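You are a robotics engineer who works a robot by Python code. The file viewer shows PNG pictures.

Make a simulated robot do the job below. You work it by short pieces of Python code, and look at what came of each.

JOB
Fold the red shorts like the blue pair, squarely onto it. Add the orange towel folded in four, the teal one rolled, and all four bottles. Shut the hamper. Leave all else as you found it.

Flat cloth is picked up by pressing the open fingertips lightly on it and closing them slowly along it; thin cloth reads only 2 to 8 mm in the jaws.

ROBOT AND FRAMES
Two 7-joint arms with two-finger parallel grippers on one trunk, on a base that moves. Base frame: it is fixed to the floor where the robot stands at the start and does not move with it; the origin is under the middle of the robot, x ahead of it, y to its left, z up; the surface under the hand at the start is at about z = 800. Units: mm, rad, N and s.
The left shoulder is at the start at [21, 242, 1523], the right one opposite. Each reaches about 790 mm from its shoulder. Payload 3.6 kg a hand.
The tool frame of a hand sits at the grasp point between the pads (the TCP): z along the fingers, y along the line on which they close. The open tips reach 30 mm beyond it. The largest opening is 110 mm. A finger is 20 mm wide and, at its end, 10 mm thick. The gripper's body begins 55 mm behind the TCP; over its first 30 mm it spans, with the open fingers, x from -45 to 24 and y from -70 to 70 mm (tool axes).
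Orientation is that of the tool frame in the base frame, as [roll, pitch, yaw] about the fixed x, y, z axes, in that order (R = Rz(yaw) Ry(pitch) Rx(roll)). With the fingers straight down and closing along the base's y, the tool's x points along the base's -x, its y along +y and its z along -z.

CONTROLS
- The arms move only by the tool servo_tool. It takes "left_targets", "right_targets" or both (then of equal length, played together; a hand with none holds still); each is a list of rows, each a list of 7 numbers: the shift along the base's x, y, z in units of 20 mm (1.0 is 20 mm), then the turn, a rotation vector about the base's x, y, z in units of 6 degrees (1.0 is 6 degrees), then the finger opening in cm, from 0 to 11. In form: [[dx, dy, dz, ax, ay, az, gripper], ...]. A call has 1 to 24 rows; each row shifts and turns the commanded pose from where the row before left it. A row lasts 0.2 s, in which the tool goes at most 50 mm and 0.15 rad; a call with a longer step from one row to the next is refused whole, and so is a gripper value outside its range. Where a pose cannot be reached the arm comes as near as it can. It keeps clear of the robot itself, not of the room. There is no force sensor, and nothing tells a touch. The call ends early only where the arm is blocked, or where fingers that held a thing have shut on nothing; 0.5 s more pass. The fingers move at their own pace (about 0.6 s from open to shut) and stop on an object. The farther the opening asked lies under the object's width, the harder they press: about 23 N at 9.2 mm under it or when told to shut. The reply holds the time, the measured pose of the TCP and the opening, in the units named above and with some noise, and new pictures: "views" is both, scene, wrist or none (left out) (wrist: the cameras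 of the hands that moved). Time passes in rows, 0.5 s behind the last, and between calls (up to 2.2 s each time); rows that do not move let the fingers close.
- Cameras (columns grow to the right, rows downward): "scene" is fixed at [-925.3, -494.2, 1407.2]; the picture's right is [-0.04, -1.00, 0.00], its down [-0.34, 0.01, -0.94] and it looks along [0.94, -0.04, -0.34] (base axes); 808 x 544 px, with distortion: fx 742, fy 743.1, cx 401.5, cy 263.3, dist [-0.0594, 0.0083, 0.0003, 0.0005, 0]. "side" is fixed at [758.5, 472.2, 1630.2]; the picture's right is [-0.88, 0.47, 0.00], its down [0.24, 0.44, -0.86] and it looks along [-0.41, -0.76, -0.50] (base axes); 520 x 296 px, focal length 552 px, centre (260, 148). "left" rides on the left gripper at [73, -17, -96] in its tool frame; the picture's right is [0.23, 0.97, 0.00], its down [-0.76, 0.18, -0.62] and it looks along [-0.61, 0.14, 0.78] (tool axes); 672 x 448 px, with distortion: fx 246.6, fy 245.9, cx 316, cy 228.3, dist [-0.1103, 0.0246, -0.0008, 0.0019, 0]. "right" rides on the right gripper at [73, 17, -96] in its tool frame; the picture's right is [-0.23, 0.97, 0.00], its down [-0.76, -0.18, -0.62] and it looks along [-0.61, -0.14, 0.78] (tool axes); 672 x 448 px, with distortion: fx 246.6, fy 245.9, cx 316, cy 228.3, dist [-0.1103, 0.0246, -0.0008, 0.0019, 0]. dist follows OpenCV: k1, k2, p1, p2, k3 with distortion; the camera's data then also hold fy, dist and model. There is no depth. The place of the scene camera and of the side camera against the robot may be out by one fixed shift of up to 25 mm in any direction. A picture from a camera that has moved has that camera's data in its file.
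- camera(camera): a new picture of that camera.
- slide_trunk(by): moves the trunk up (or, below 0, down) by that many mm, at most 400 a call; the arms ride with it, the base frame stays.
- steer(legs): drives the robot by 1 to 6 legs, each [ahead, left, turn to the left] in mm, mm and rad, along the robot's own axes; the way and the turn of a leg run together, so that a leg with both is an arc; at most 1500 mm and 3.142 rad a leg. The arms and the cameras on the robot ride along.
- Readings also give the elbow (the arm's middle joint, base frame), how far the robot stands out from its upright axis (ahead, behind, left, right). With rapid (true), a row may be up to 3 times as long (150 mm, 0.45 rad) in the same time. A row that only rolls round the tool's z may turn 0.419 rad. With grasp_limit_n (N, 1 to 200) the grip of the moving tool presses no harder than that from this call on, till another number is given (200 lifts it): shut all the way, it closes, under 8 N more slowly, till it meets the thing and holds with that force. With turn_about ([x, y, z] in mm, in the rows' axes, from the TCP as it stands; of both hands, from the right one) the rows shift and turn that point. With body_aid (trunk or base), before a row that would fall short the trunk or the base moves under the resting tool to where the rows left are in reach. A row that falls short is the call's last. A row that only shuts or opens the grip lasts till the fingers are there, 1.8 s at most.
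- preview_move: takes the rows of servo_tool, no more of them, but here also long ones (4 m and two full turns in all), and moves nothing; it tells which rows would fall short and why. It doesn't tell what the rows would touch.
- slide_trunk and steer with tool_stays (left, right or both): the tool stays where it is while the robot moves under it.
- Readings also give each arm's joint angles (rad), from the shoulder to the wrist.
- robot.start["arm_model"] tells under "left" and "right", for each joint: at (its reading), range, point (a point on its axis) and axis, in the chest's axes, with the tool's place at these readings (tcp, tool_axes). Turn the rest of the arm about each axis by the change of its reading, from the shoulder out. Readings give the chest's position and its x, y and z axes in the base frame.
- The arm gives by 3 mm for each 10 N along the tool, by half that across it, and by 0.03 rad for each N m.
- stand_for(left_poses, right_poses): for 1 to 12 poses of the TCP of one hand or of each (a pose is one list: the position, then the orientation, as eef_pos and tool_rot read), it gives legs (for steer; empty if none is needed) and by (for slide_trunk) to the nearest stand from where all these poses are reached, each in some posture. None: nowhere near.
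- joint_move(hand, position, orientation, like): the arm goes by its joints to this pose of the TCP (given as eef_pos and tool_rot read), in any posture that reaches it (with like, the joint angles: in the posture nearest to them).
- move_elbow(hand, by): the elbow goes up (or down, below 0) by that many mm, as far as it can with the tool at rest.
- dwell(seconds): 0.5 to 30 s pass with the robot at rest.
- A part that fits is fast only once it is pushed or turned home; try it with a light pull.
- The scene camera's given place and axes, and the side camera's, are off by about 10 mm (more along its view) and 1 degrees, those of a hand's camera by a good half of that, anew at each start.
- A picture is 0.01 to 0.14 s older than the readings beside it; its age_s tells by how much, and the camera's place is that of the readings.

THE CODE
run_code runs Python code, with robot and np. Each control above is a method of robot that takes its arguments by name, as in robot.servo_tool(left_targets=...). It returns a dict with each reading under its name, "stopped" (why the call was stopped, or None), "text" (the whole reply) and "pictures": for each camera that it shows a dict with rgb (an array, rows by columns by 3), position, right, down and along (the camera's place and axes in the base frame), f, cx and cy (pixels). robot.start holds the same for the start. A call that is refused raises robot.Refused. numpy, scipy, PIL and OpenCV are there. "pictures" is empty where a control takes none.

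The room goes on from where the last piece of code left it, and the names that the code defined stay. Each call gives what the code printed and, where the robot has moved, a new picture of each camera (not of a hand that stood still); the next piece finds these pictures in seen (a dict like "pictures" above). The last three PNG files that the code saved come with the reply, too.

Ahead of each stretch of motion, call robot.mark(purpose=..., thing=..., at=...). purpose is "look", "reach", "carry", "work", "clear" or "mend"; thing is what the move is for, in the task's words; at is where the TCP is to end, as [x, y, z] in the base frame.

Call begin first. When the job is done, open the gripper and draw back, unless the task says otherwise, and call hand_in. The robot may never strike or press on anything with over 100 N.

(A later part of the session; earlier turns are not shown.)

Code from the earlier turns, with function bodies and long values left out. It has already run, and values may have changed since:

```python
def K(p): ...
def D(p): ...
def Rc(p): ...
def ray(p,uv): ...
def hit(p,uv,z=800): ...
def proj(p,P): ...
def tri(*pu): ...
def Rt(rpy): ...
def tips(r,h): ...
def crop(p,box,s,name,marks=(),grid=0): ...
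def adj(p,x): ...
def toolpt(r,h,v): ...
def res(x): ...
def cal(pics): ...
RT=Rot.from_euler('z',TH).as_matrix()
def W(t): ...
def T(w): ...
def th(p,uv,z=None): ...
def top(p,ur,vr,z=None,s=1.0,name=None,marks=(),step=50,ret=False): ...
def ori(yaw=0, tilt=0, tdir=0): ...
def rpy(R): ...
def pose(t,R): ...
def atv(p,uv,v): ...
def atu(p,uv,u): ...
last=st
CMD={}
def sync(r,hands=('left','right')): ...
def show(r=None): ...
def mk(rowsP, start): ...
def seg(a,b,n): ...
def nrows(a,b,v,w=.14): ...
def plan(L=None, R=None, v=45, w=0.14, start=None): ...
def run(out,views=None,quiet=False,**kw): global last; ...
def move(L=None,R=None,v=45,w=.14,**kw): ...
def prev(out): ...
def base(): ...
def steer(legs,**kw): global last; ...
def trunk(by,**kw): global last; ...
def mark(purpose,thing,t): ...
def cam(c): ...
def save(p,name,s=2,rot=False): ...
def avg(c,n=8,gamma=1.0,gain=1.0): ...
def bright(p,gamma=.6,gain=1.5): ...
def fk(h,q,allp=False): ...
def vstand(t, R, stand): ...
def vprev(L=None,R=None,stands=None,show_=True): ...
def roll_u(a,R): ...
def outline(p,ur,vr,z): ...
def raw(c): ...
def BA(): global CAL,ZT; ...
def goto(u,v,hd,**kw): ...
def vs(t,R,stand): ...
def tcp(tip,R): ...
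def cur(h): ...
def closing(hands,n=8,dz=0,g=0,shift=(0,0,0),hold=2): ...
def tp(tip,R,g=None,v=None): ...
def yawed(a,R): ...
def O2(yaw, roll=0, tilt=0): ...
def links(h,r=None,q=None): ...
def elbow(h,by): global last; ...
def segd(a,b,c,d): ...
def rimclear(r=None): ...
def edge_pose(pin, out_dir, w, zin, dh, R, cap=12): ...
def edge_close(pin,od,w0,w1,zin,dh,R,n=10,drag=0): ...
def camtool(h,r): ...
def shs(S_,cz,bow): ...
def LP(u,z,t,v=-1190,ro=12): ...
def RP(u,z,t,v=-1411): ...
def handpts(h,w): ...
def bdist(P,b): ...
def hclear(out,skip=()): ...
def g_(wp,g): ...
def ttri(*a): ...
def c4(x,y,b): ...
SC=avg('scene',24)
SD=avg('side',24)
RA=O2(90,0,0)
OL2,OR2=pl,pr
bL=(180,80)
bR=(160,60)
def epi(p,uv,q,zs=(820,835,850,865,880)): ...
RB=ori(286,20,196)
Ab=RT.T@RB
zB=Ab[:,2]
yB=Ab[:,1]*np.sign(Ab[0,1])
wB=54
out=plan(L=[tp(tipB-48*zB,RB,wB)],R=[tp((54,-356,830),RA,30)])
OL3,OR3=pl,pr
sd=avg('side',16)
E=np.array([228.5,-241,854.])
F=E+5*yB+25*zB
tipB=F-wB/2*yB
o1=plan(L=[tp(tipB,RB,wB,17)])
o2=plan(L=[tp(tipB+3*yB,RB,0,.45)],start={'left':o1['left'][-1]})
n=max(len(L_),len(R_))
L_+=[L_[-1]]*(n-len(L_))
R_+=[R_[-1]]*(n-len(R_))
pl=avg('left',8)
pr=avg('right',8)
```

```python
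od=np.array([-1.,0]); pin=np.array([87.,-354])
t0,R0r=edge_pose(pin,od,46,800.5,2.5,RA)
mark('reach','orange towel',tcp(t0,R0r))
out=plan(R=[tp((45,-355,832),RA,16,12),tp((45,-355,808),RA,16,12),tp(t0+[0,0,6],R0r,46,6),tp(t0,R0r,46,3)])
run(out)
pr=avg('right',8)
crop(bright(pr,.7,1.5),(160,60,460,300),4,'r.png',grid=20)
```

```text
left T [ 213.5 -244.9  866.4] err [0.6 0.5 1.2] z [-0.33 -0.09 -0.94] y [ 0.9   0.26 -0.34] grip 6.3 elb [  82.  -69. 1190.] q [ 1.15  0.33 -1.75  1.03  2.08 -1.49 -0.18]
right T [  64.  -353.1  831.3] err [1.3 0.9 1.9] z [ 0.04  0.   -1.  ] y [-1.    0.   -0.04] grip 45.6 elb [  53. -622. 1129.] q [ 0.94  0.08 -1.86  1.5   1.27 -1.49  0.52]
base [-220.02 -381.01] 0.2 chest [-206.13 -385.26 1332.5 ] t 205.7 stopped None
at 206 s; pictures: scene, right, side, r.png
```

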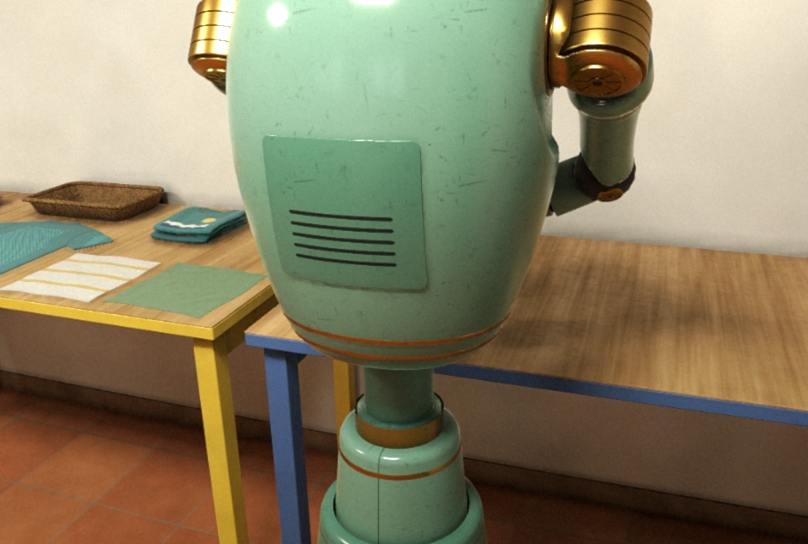

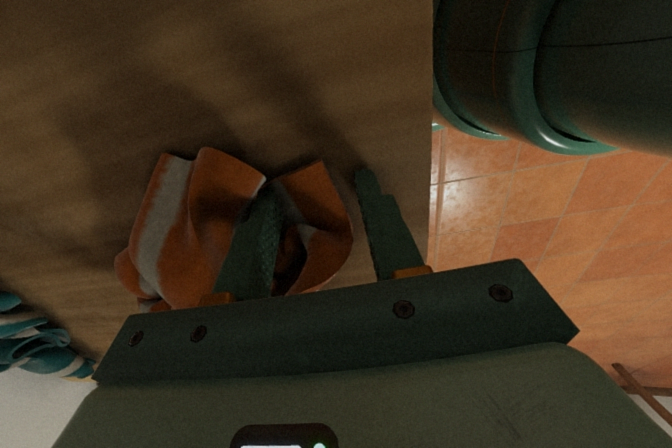

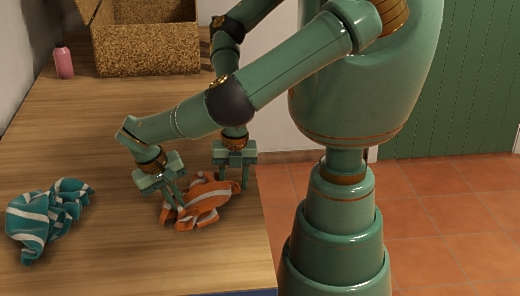

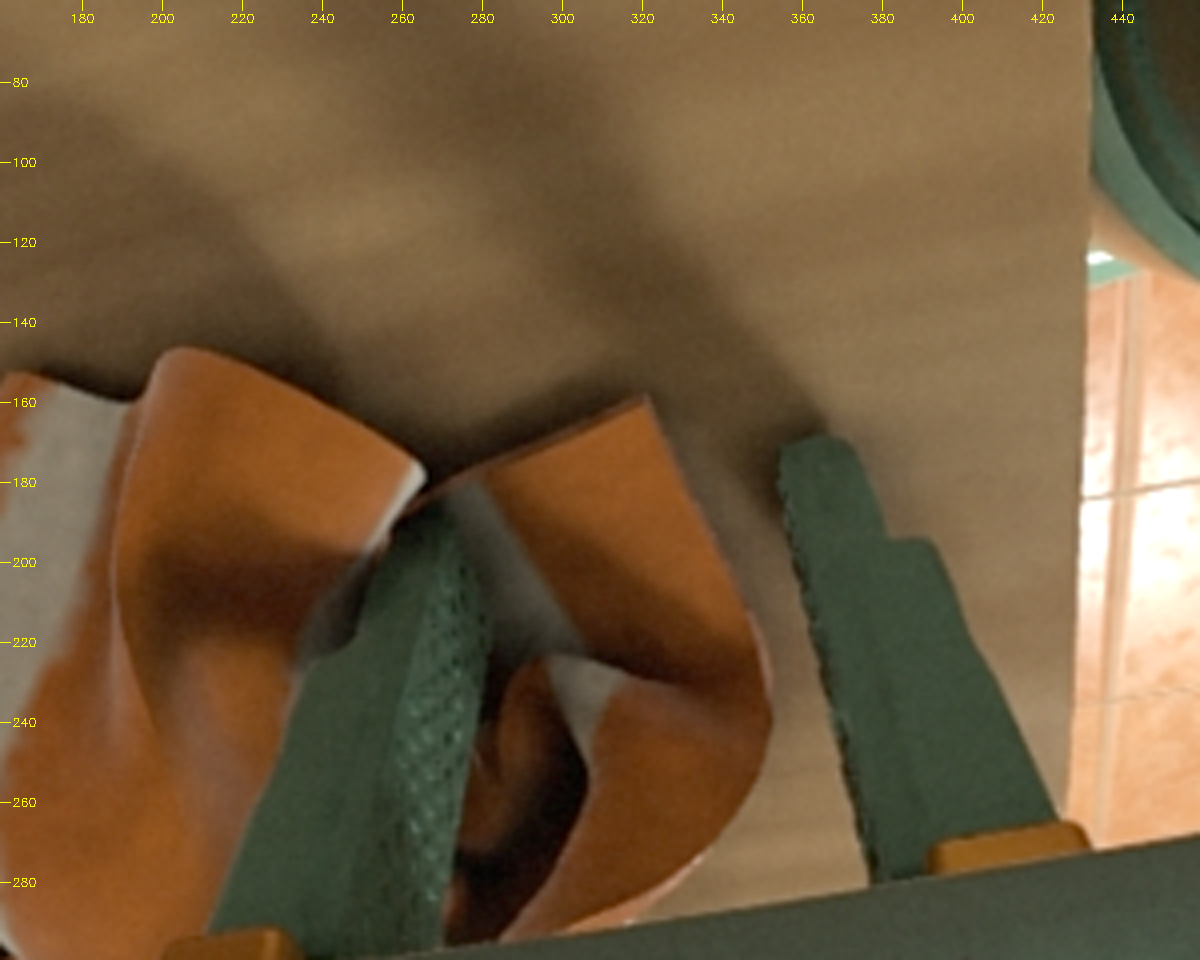

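```python
run({'right':edge_close(pin,od,46,0,800.3,2.0,RA,n=8,drag=24)})
pr=avg('right',8)
crop(bright(pr,.7,1.5),(160,60,460,300),4,'r.png',grid=20)
```

```text
left T [ 213.6 -244.8  866.3] err [0.6 0.6 1.1] z [-0.33 -0.09 -0.94] y [ 0.9   0.26 -0.34] grip 6.3 elb [  82.  -69. 1190.] q [ 1.15  0.33 -1.75  1.03  2.08 -1.49 -0.18]
right T [  57.7 -353.4  830.8] err [0.7 0.6 1.1] z [ 0.2  -0.   -0.98] y [-0.98  0.   -0.2 ] grip 6.5 elb [  48. -622. 1123.] q [ 0.92  0.07 -1.92  1.58  1.08 -1.56  0.7 ]
base [-220.02 -381.01] 0.2 chest [-205.98 -385.1  1332.5 ] t 207.8 stopped None
at 208 s; pictures: scene, right, side, r.png
```

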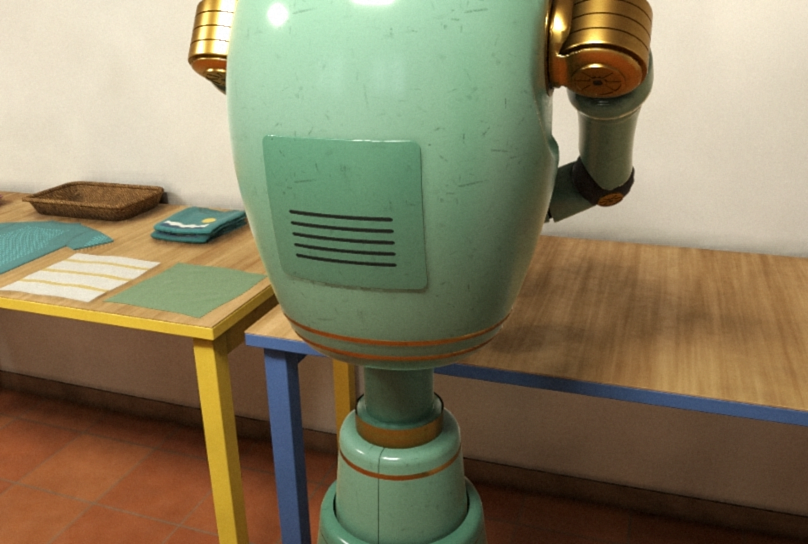

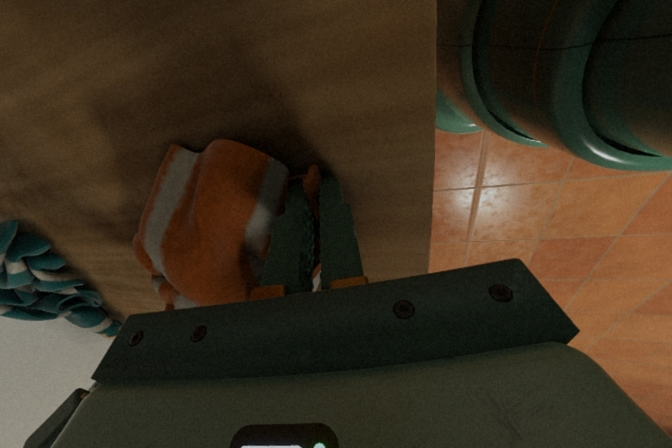

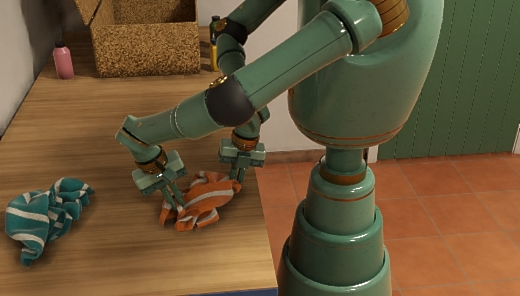

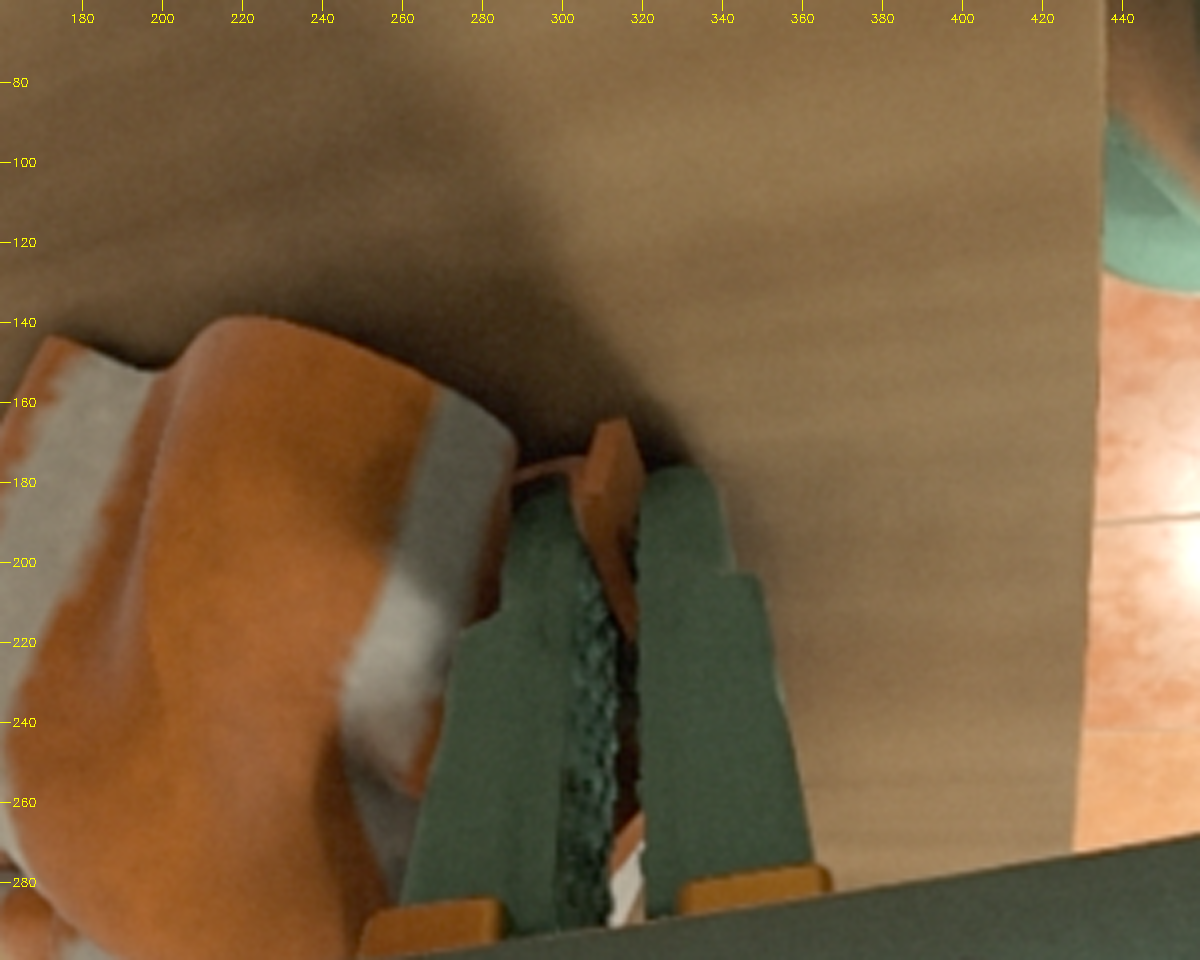

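```python
LH=O2(0,-15,55); RH=O2(90,0,45)
Lw=[tp((205,-255,960),ori(320,15,230),0),tp((260,-265,1130),O2(0,-20,25),0),tp((320,-262,1290),LH,0)]
Rw=[tp((110,-420,940),O2(90,0,10),0),tp((250,-490,1130),O2(90,0,25),0),tp((320,-502,1290),RH,0)]
out=plan(L=Lw,R=Rw,v=40); print(len(out['left'])); r=prev(out)
for a,b in zip(out['left'],out['right']): print(round(np.linalg.norm((a[0]+30*a[1][:,2])-(b[0]+30*b[1][:,2]))),end=' ')
```

```text
17
every row is in reach
179 180 182 186 191 192 195 198 203 209 217 225 228 231 234 237 240
at 208 s; pictures: scene, side
```

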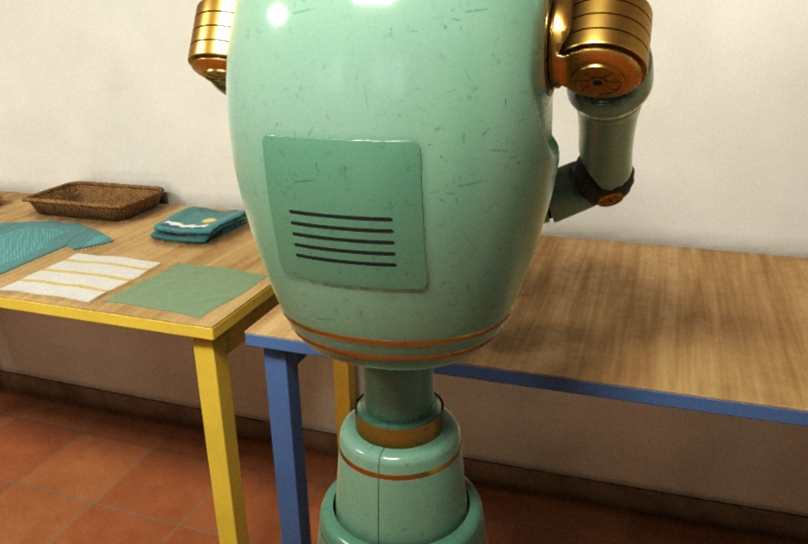

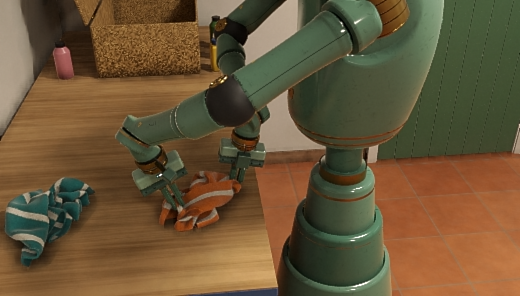

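```python
mark('work','orange towel',tcp((320,-262,1290),LH))
run(out)
pl=avg('left',6); pr=avg('right',6); sd=avg('side',8)
save(pl,'l.png',1.5); save(pr,'r.png',1.5); save(sd,'b.png',2.5)
```

```text
left T [ 297.6 -253.8 1308.7] err [1.3 0.5 2.1] z [ 0.79 -0.26 -0.55] y [ 0.22  0.97 -0.15] grip 6.1 elb [  37.   63. 1403.] q [ 1.94  0.81 -1.66  2.1   1.3  -1.28  1.73]
right T [ 300.3 -500.9 1313.5] err [1.5 1.1 2.3] z [ 0.71  0.   -0.71] y [-0.71  0.   -0.71] grip 6.3 elb [  86. -773. 1388.] q [ 1.81  0.58 -1.41  1.93  1.67 -1.92  0.35]
base [-220.02 -381.01] 0.2 chest [-205.8  -385.02 1332.4 ] t 211.8 stopped None
at 219 s; pictures: scene, right, left, side, l.png, r.png, b.png
```

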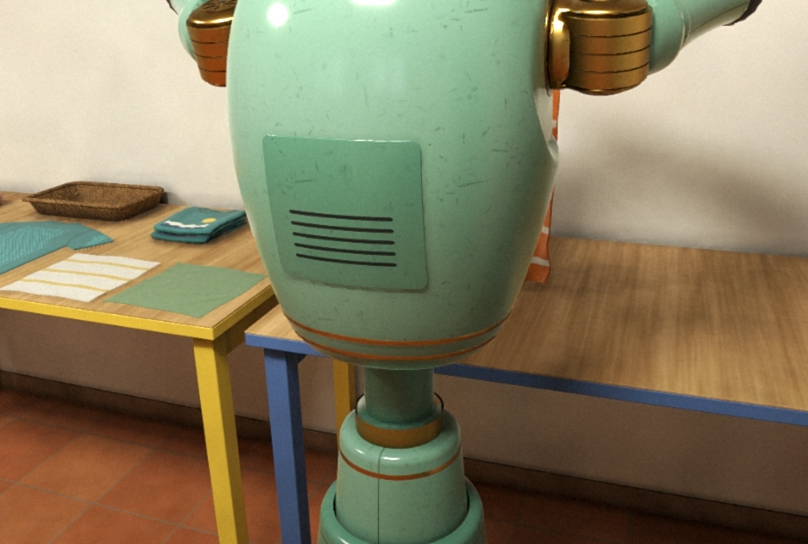

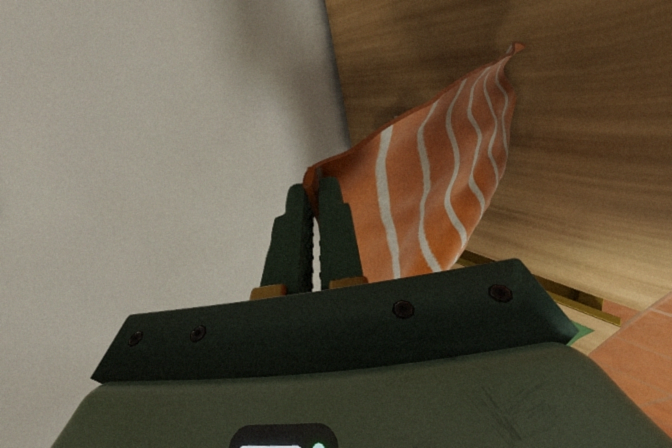

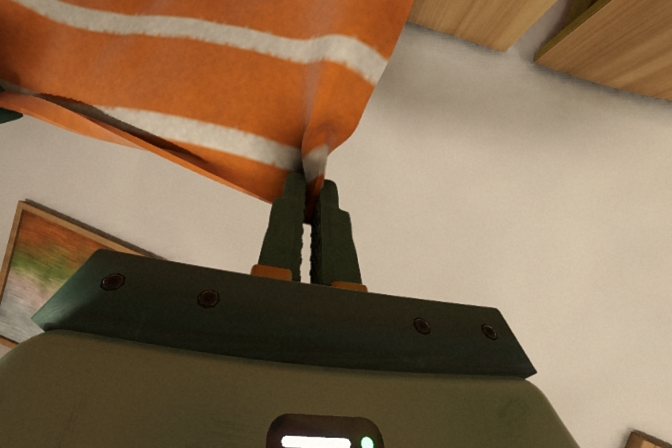

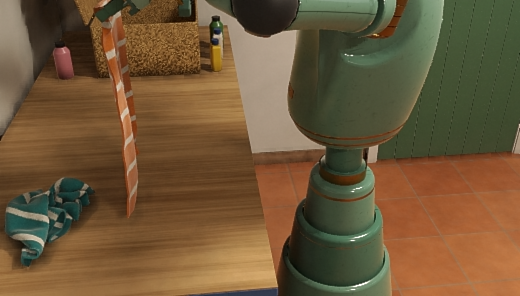

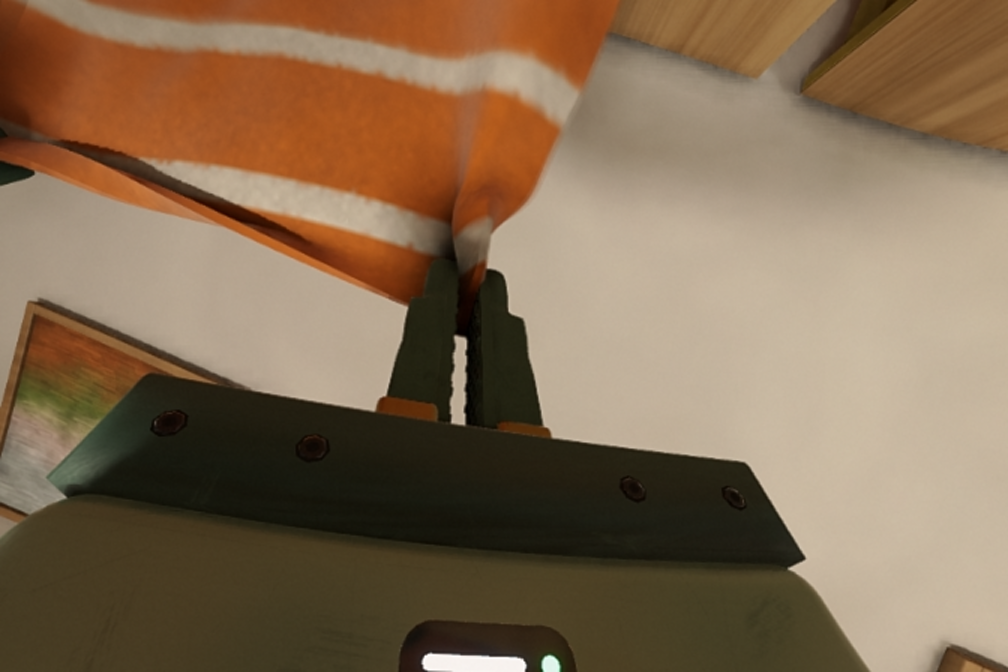

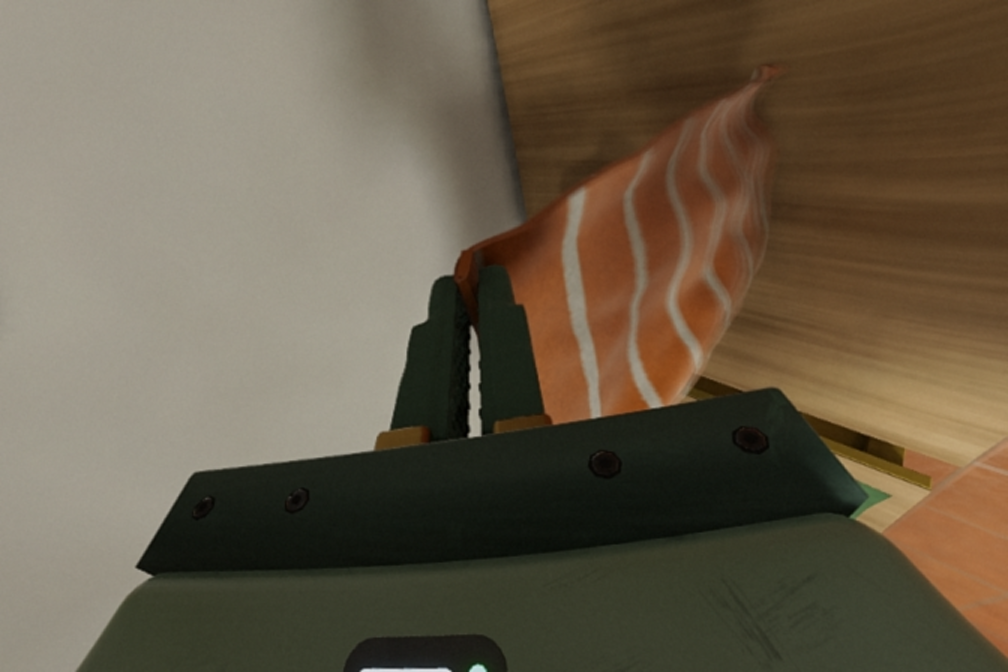

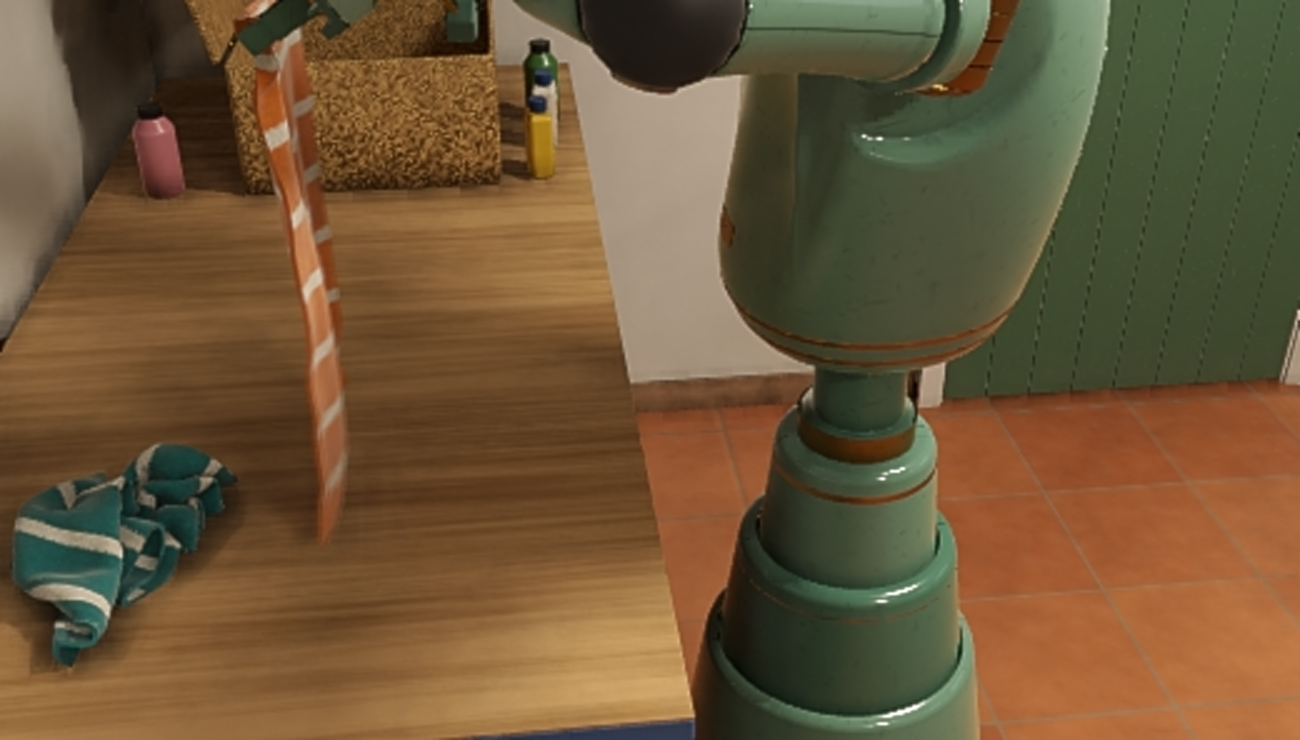

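```python
pl=avg('left',4); pr=avg('right',4); sd=avg('side',6); sc=avg('scene',4)
crop(bright(pr,.7,1.6),(290,20,550,290),4,'r.png',grid=20); crop(sd,(80,0,180,230),5,'b.png',grid=10); crop(sc,(500,80,600,300),5,'a.png',grid=10)
print(T(pr['position']),T(pl['position']))
```

```text
[ 223.12 -573.75 1365.52] [ 181.12 -242.5  1305.89]
at 219 s; pictures: r.png, b.png, a.png
```

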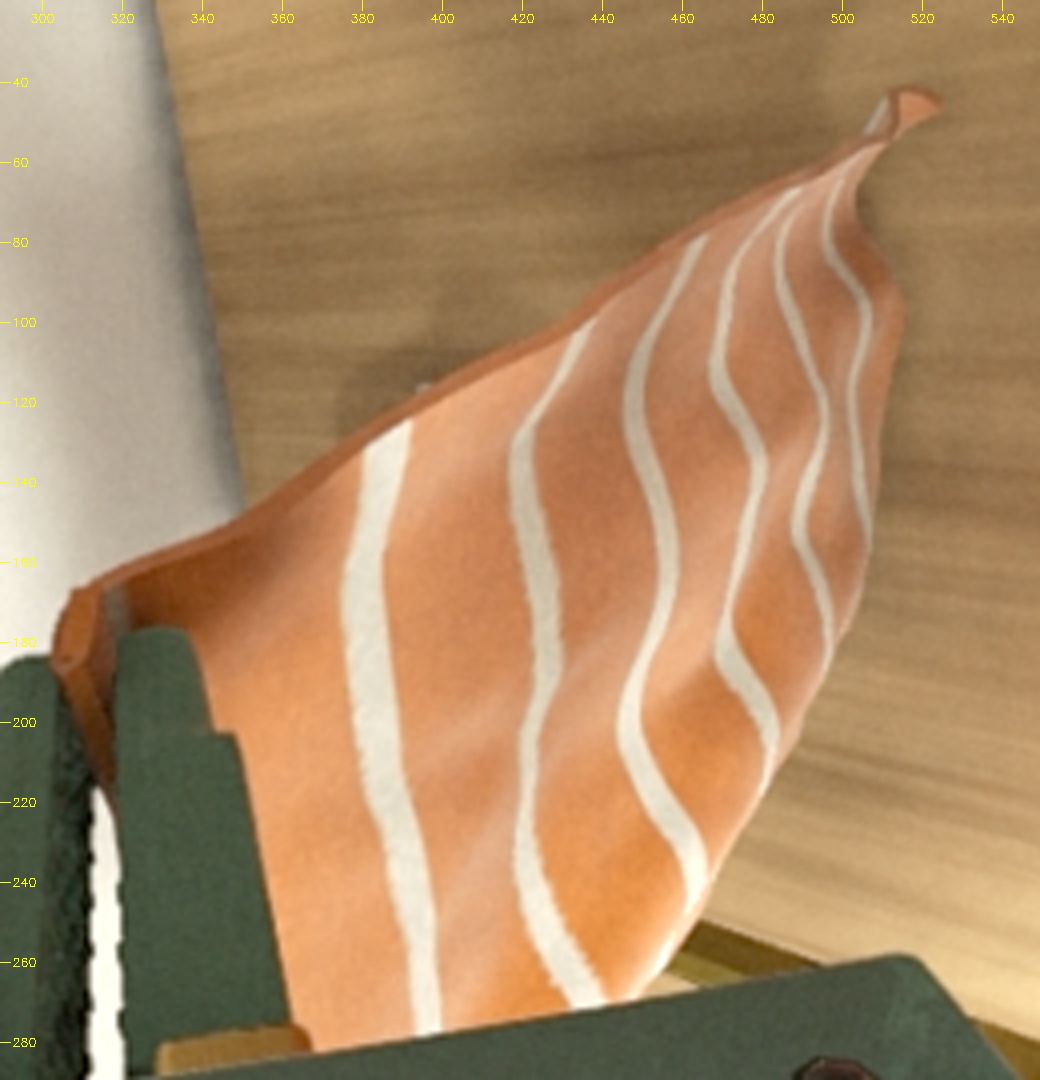

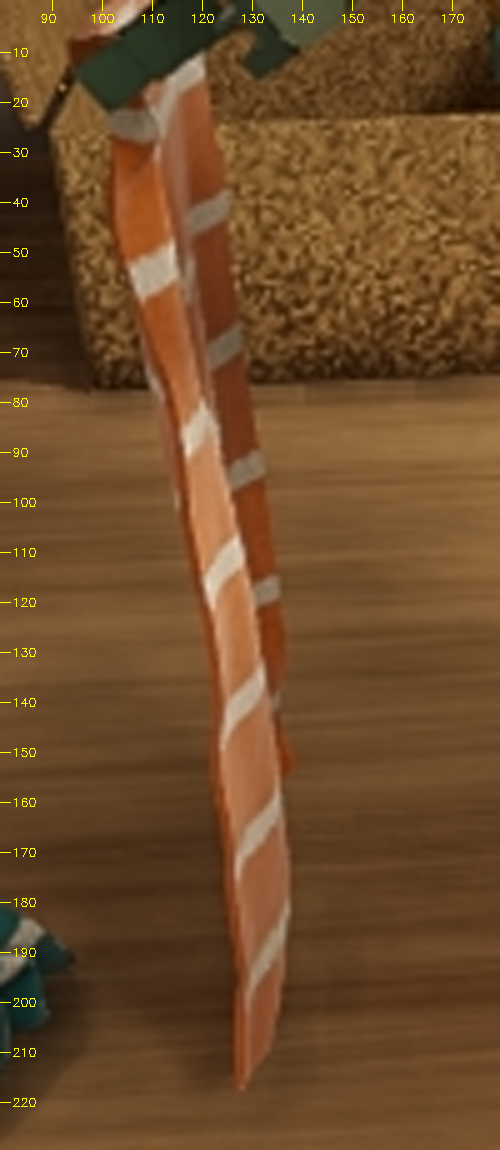

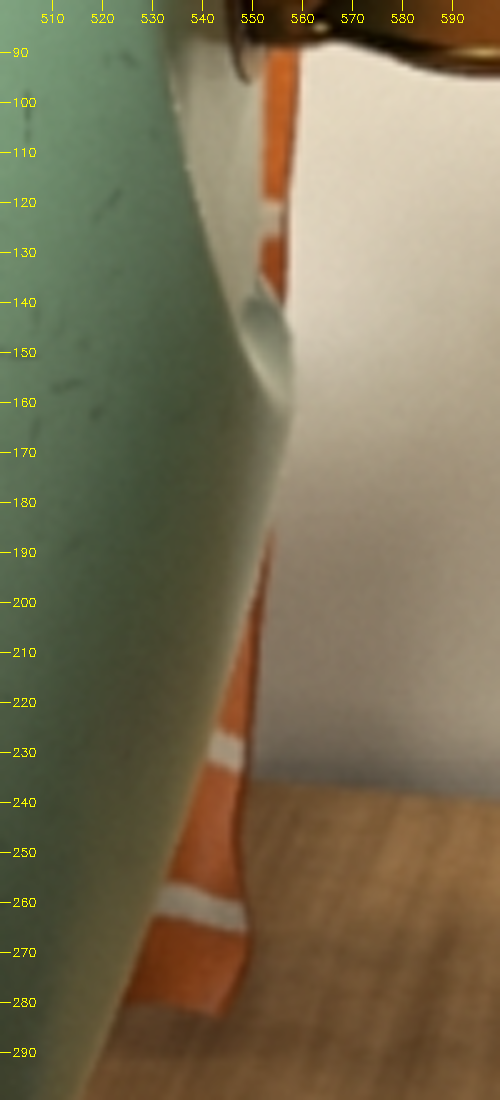

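```python
print('D',ttri((pr,(525,46)),(sc,(544,282.5)),(sd,(138.5,153))))
print('last stripe R',ttri((sc,(549,263)),(sd,(135.5,141))))
print('C',[atu(sd,(127.5,217),u).round() for u in(305,310,315,320)], [atv(sd,(127.5,217),v).round() for v in(-215,-225,-235)])
for y,x in[(25,101),(56,107),(88,116),(118,121),(146,124),(172,127),(197,129)]: print(atv(sd,(x,y),-222).round())
for y,x in[(13,120),(41,125),(68,128),(93,132),(117,135),(141,136)]: print(atv(sd,(x,y),-520).round())
```

```text
D (array([ 313.1, -503.9,  832.3]), [1.8, 1.7, 0.7])
last stripe R (array([ 318.6, -511.3,  869.4]), [2.4, 2.4])
C [array([[ 305., -164.,  875.]]), array([[ 310., -190.,  855.]]), array([[ 315., -217.,  835.]]), array([[ 320., -244.,  814.]])] [array([[ 315., -215.,  836.]]), array([[ 316., -225.,  829.]]), array([[ 318., -235.,  821.]])]
[[ 311. -222. 1281.]]
[[ 308. -222. 1220.]]
[[ 300. -222. 1152.]]
[[ 299. -222. 1085.]]
[[ 301. -222. 1018.]]
[[ 302. -222.  953.]]
[[ 306. -222.  886.]]
[[ 316. -520. 1215.]]
[[ 313. -520. 1145.]]
[[ 314. -520. 1074.]]
[[ 312. -520. 1005.]]
[[ 312. -520.  935.]]
[[ 318. -520.  862.]]
at 219 s; pictures: none, as the robot has not moved
```

```python
def both(u,z,tl,tr,vl=-258,vr=-504,dl=0,sp=None): return tp((u+dl,vl,z),O2(0,-15,tl),0,sp),tp((u,vr,z),O2(90,0,tr),0,sp)
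P=[both(305,1262,52,40),both(255,1235,48,32),both(193,1166,40,22),both(140,1108,33,12),both(130,1050,28,6),both(165,990,22,4)]
P2=[both(225,912,16,4,dl=10),both(268,850,12,6,dl=18),both(277,812,12,8,dl=20)]
out=plan(L=[p[0] for p in P],R=[p[1] for p in P],v=26); print(len(out['left']))
prev(plan(L=[p[0] for p in P+P2],R=[p[1] for p in P+P2],v=45))
mark('work','orange towel',tcp((297,-258,812),O2(0,-15,12)))
run(out)
pl=avg('left',4); pr=avg('right',4); sd=avg('side',6)
save(pl,'l.png',1.5); save(bright(pr,.7,1.5),'r.png',1.5); crop(sd,(60,40,280,250),5,'b.png',grid=20)
```

```text
18
left hand would fall short: row 6, 7 (row 6: joint 4 at its end (1 is at the shoulder); short by 15.0 mm and 0.017 rad; another posture of the arm reaches the last pose; with body_aid the robot looks for a place from which the rows are in reach)
left T [ 160.7 -250.1 1171.7] err [  6.6   0.1 154.8] z [ 0.59 -0.26 -0.76] y [ 0.16  0.96 -0.21] grip 6.1 elb [  25.   85. 1360.] q [ 1.79  0.9  -1.81  2.51  1.26 -1.42  2.09]
right T [ 151.4 -502.6 1158.7] err [-11.6   1.4 138.8] z [ 0.27  0.01 -0.96] y [-0.96 -0.   -0.27] grip 6.3 elb [  80. -793. 1349.] q [ 1.7   0.65 -1.61  2.26  1.95 -1.88  0.64]
base [-220.02 -381.01] 0.2 chest [-205.55 -384.82 1330.4 ] t 221.3 stopped None
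at 223 s; pictures: scene, right, left, side, l.png, r.png, b.png
```

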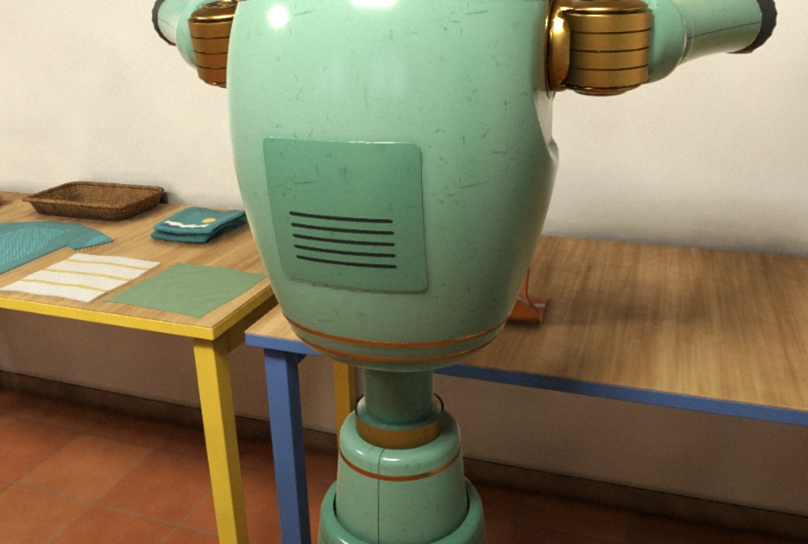

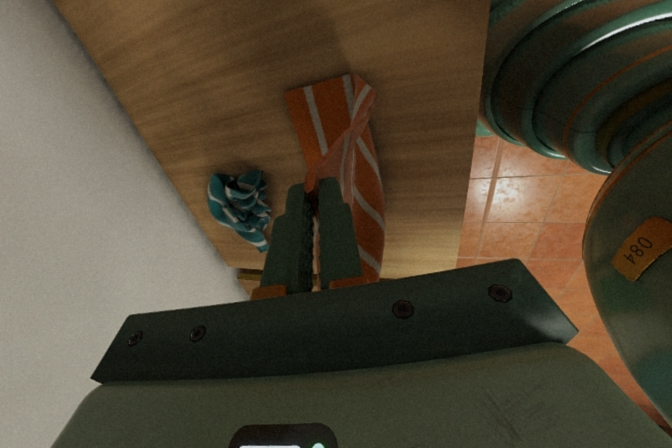

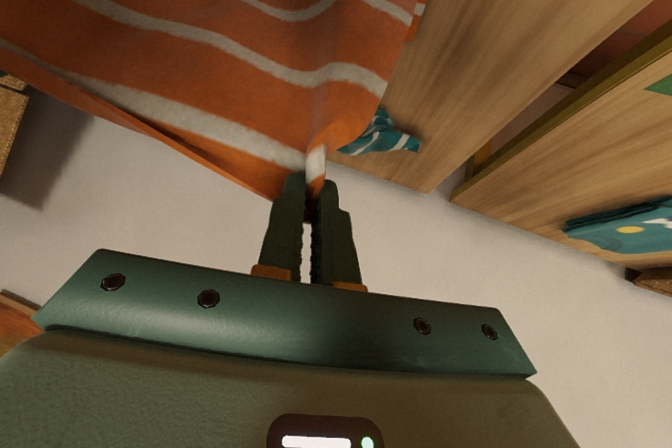

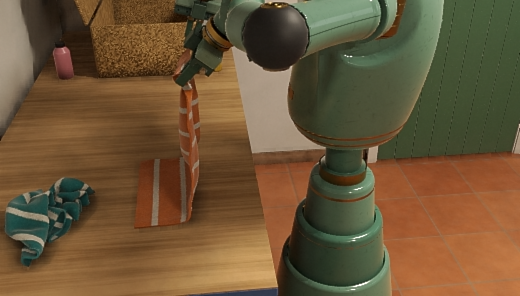

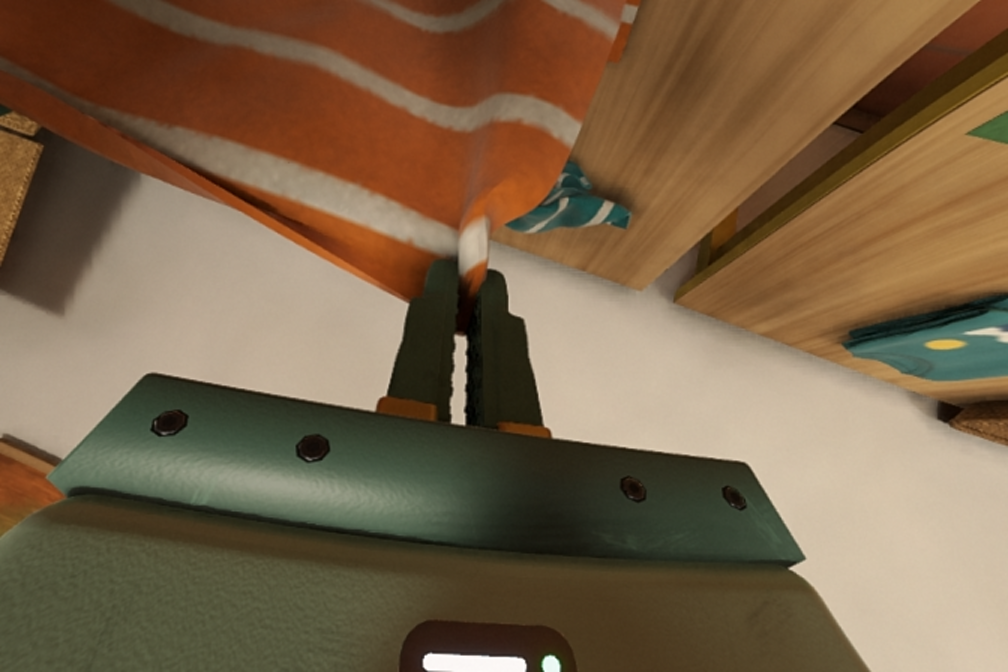

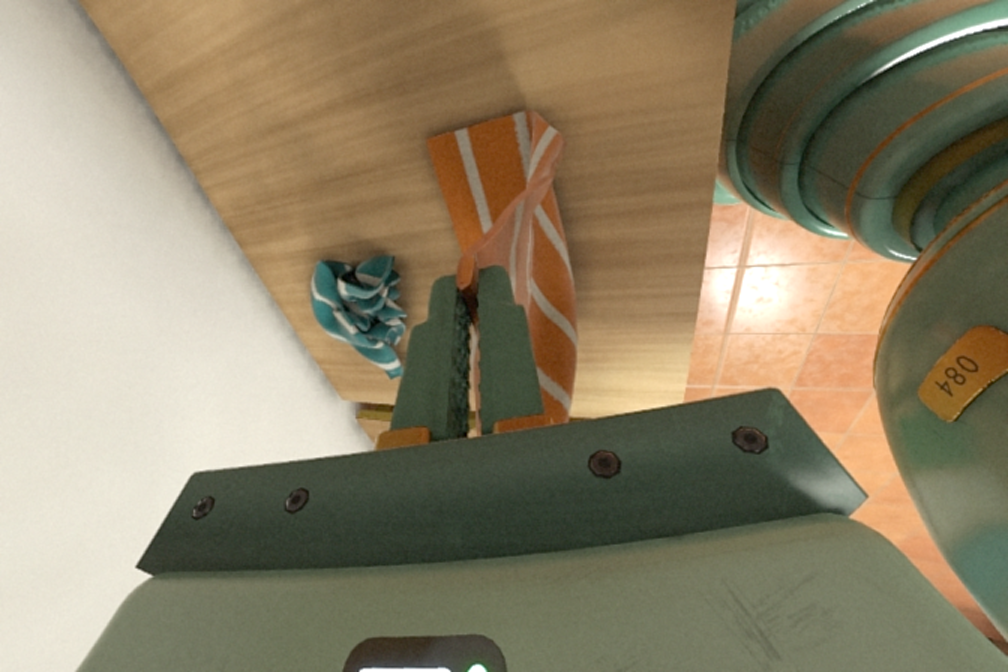

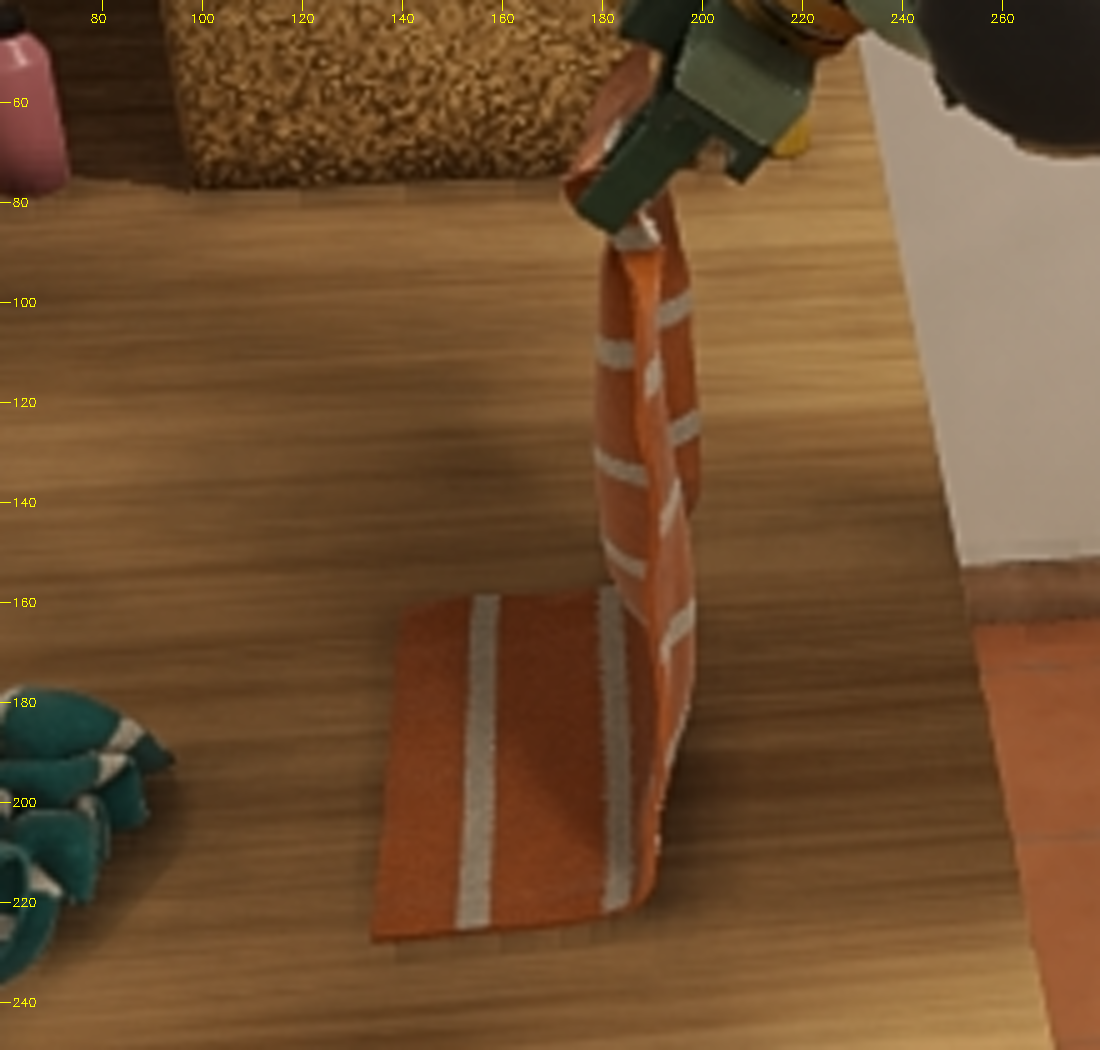

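```python
print(last['text'][:900])
sync(last); show()
def ok(out):
    n=len(next(iter(out.values()))); k=int(np.ceil(n/24)); idx=sorted(set(list(range(n-1,-1,-k))))
    r=robot.preview_move(**{h+'_targets':mk([o[i] for i in idx],CMD[h]) for h,o in out.items()})
    if 'every row is in reach' not in r['text']: print(r['text']); raise RuntimeError('short')
def go(out,**kw):
    ok(out); r=run(out,**kw)
    if 'short' in r['text'].split('\n')[0]: print(r['text'][:400])
    return r
pr=avg('right',8)
top(bright(pr,.7,1.5),(50,450),(-620,-150),z=800,s=2.2,name='r.png'); 
print('D',th(pr,(286,92.5),800),th(sd,(139.5,161),800),'C',th(sd,(133.5,227),800),'Cside',th(sd,(181,221.5),800))
```

```text
time: 221.3
left_eef_pos: [397.6, -529.7, 1171.7]
left_tool_rot: [-2.876, 0.66, 2.768]
left_grip_width: 6.1
left_joint angles: [1.792, 0.904, -1.812, 2.513, 1.262, -1.424, 2.091]
left_elbow: [393.0, -167.9, 1360.1]
left hand out of reach, approached as far as the arm can: row 11 (row 11: joint 4 at its end (1 is at the shoulder); short by 26.0 mm and 0.035 rad)
right_eef_pos: [297.3, -761.6, 1158.7]
right_tool_rot: [-2.864, 0.006, -1.939]
right_grip_width: 6.3
right_joint angles: [1.696, 0.654, -1.606, 2.258, 1.946, -1.876, 0.641]
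right_elbow: [126.0, -1006.1, 1349.1]
left joints allow a turn about the tool's z of: [5.411, -0.873]
right joints allow a turn about the tool's z of: [2.443, -4.014]
trunk travel left (down, up): [-446.0, 318.0]
robot x, y, heading: [-4.7, -513.6, -0.367]
stands out: [420.0, 320.0, 540.0, 470.0]
chest position: [7.4, -522.4, 1330.4]
chest axes: [[0.932, -0.359
left T [ 160.7 -250.1 1171.7] err [0. 0. 0.] z [ 0.59 -0.26 -0.76] y [ 0.16  0.96 -0.21] grip 6.1 elb [  25.   85. 1360.] q [ 1.79  0.9  -1.81  2.51  1.26 -1.42  2.09]
right T [ 151.4 -502.6 1158.7] err [0. 0. 0.] z [ 0.27  0.01 -0.96] y [-0.96 -0.   -0.27] grip 6.3 elb [  80. -793. 1349.] q [ 1.7   0.65 -1.61  2.26  1.95 -1.88  0.64]
base [-220.02 -381.01] 0.2 chest [-205.55 -384.82 1330.4 ] t 221.3 stopped None
D [[ 308.59 -511.28  800.  ]] [[ 314.9  -516.17  800.  ]] C [[ 306.05 -223.67  800.  ]] Cside [[ 196.85 -232.33  800.  ]]
at 223 s; pictures: r.png
```

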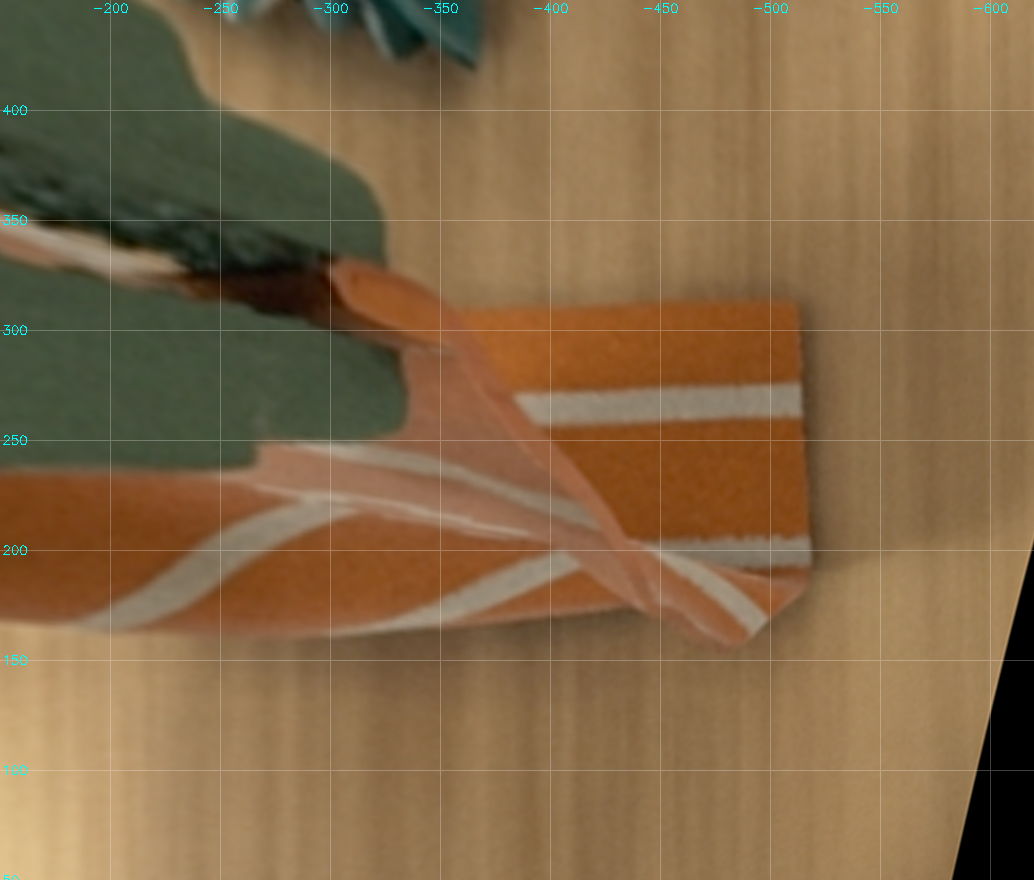

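```python
P=[both(152,1085,22,8,-259,-502,8),both(150,1035,15,4,-259,-501,5),both(175,982,12,4,-259,-501,5),both(225,912,12,4,-259,-500,9),both(262,845,12,6,-259,-499,13)]
out=plan(L=[p[0] for p in P],R=[p[1] for p in P],v=26); print(len(out['left']))
go(out)
pl=avg('left',4); pr=avg('right',6); sd=avg('side',6)
save(pl,'l.png',1.5); save(bright(pr,.7,1.5),'r.png',1.5); crop(sd,(100,90,280,250),6,'b.png',grid=20)
```

```text
16
left T [ 269.2 -251.2  873.3] err [ 0.2  0.1 -0. ] z [ 0.2  -0.26 -0.95] y [ 0.05  0.97 -0.25] grip 5.9 elb [  74.  -17. 1211.] q [ 1.22  0.5  -1.88  1.35  1.48 -0.81  1.19]
right T [ 258.9 -499.6  873.7] err [ 0.  -0.6 -1.1] z [ 0.09 -0.01 -1.  ] y [-1.    0.   -0.09] grip 6.3 elb [  74. -707. 1174.] q [ 1.08  0.36 -1.6   1.26  1.44 -1.39 -0.15]
base [-220.02 -381.01] 0.2 chest [-205.42 -384.88 1331.7 ] t 226.9 stopped None
at 227 s; pictures: scene, right, left, side, l.png, r.png, b.png
```

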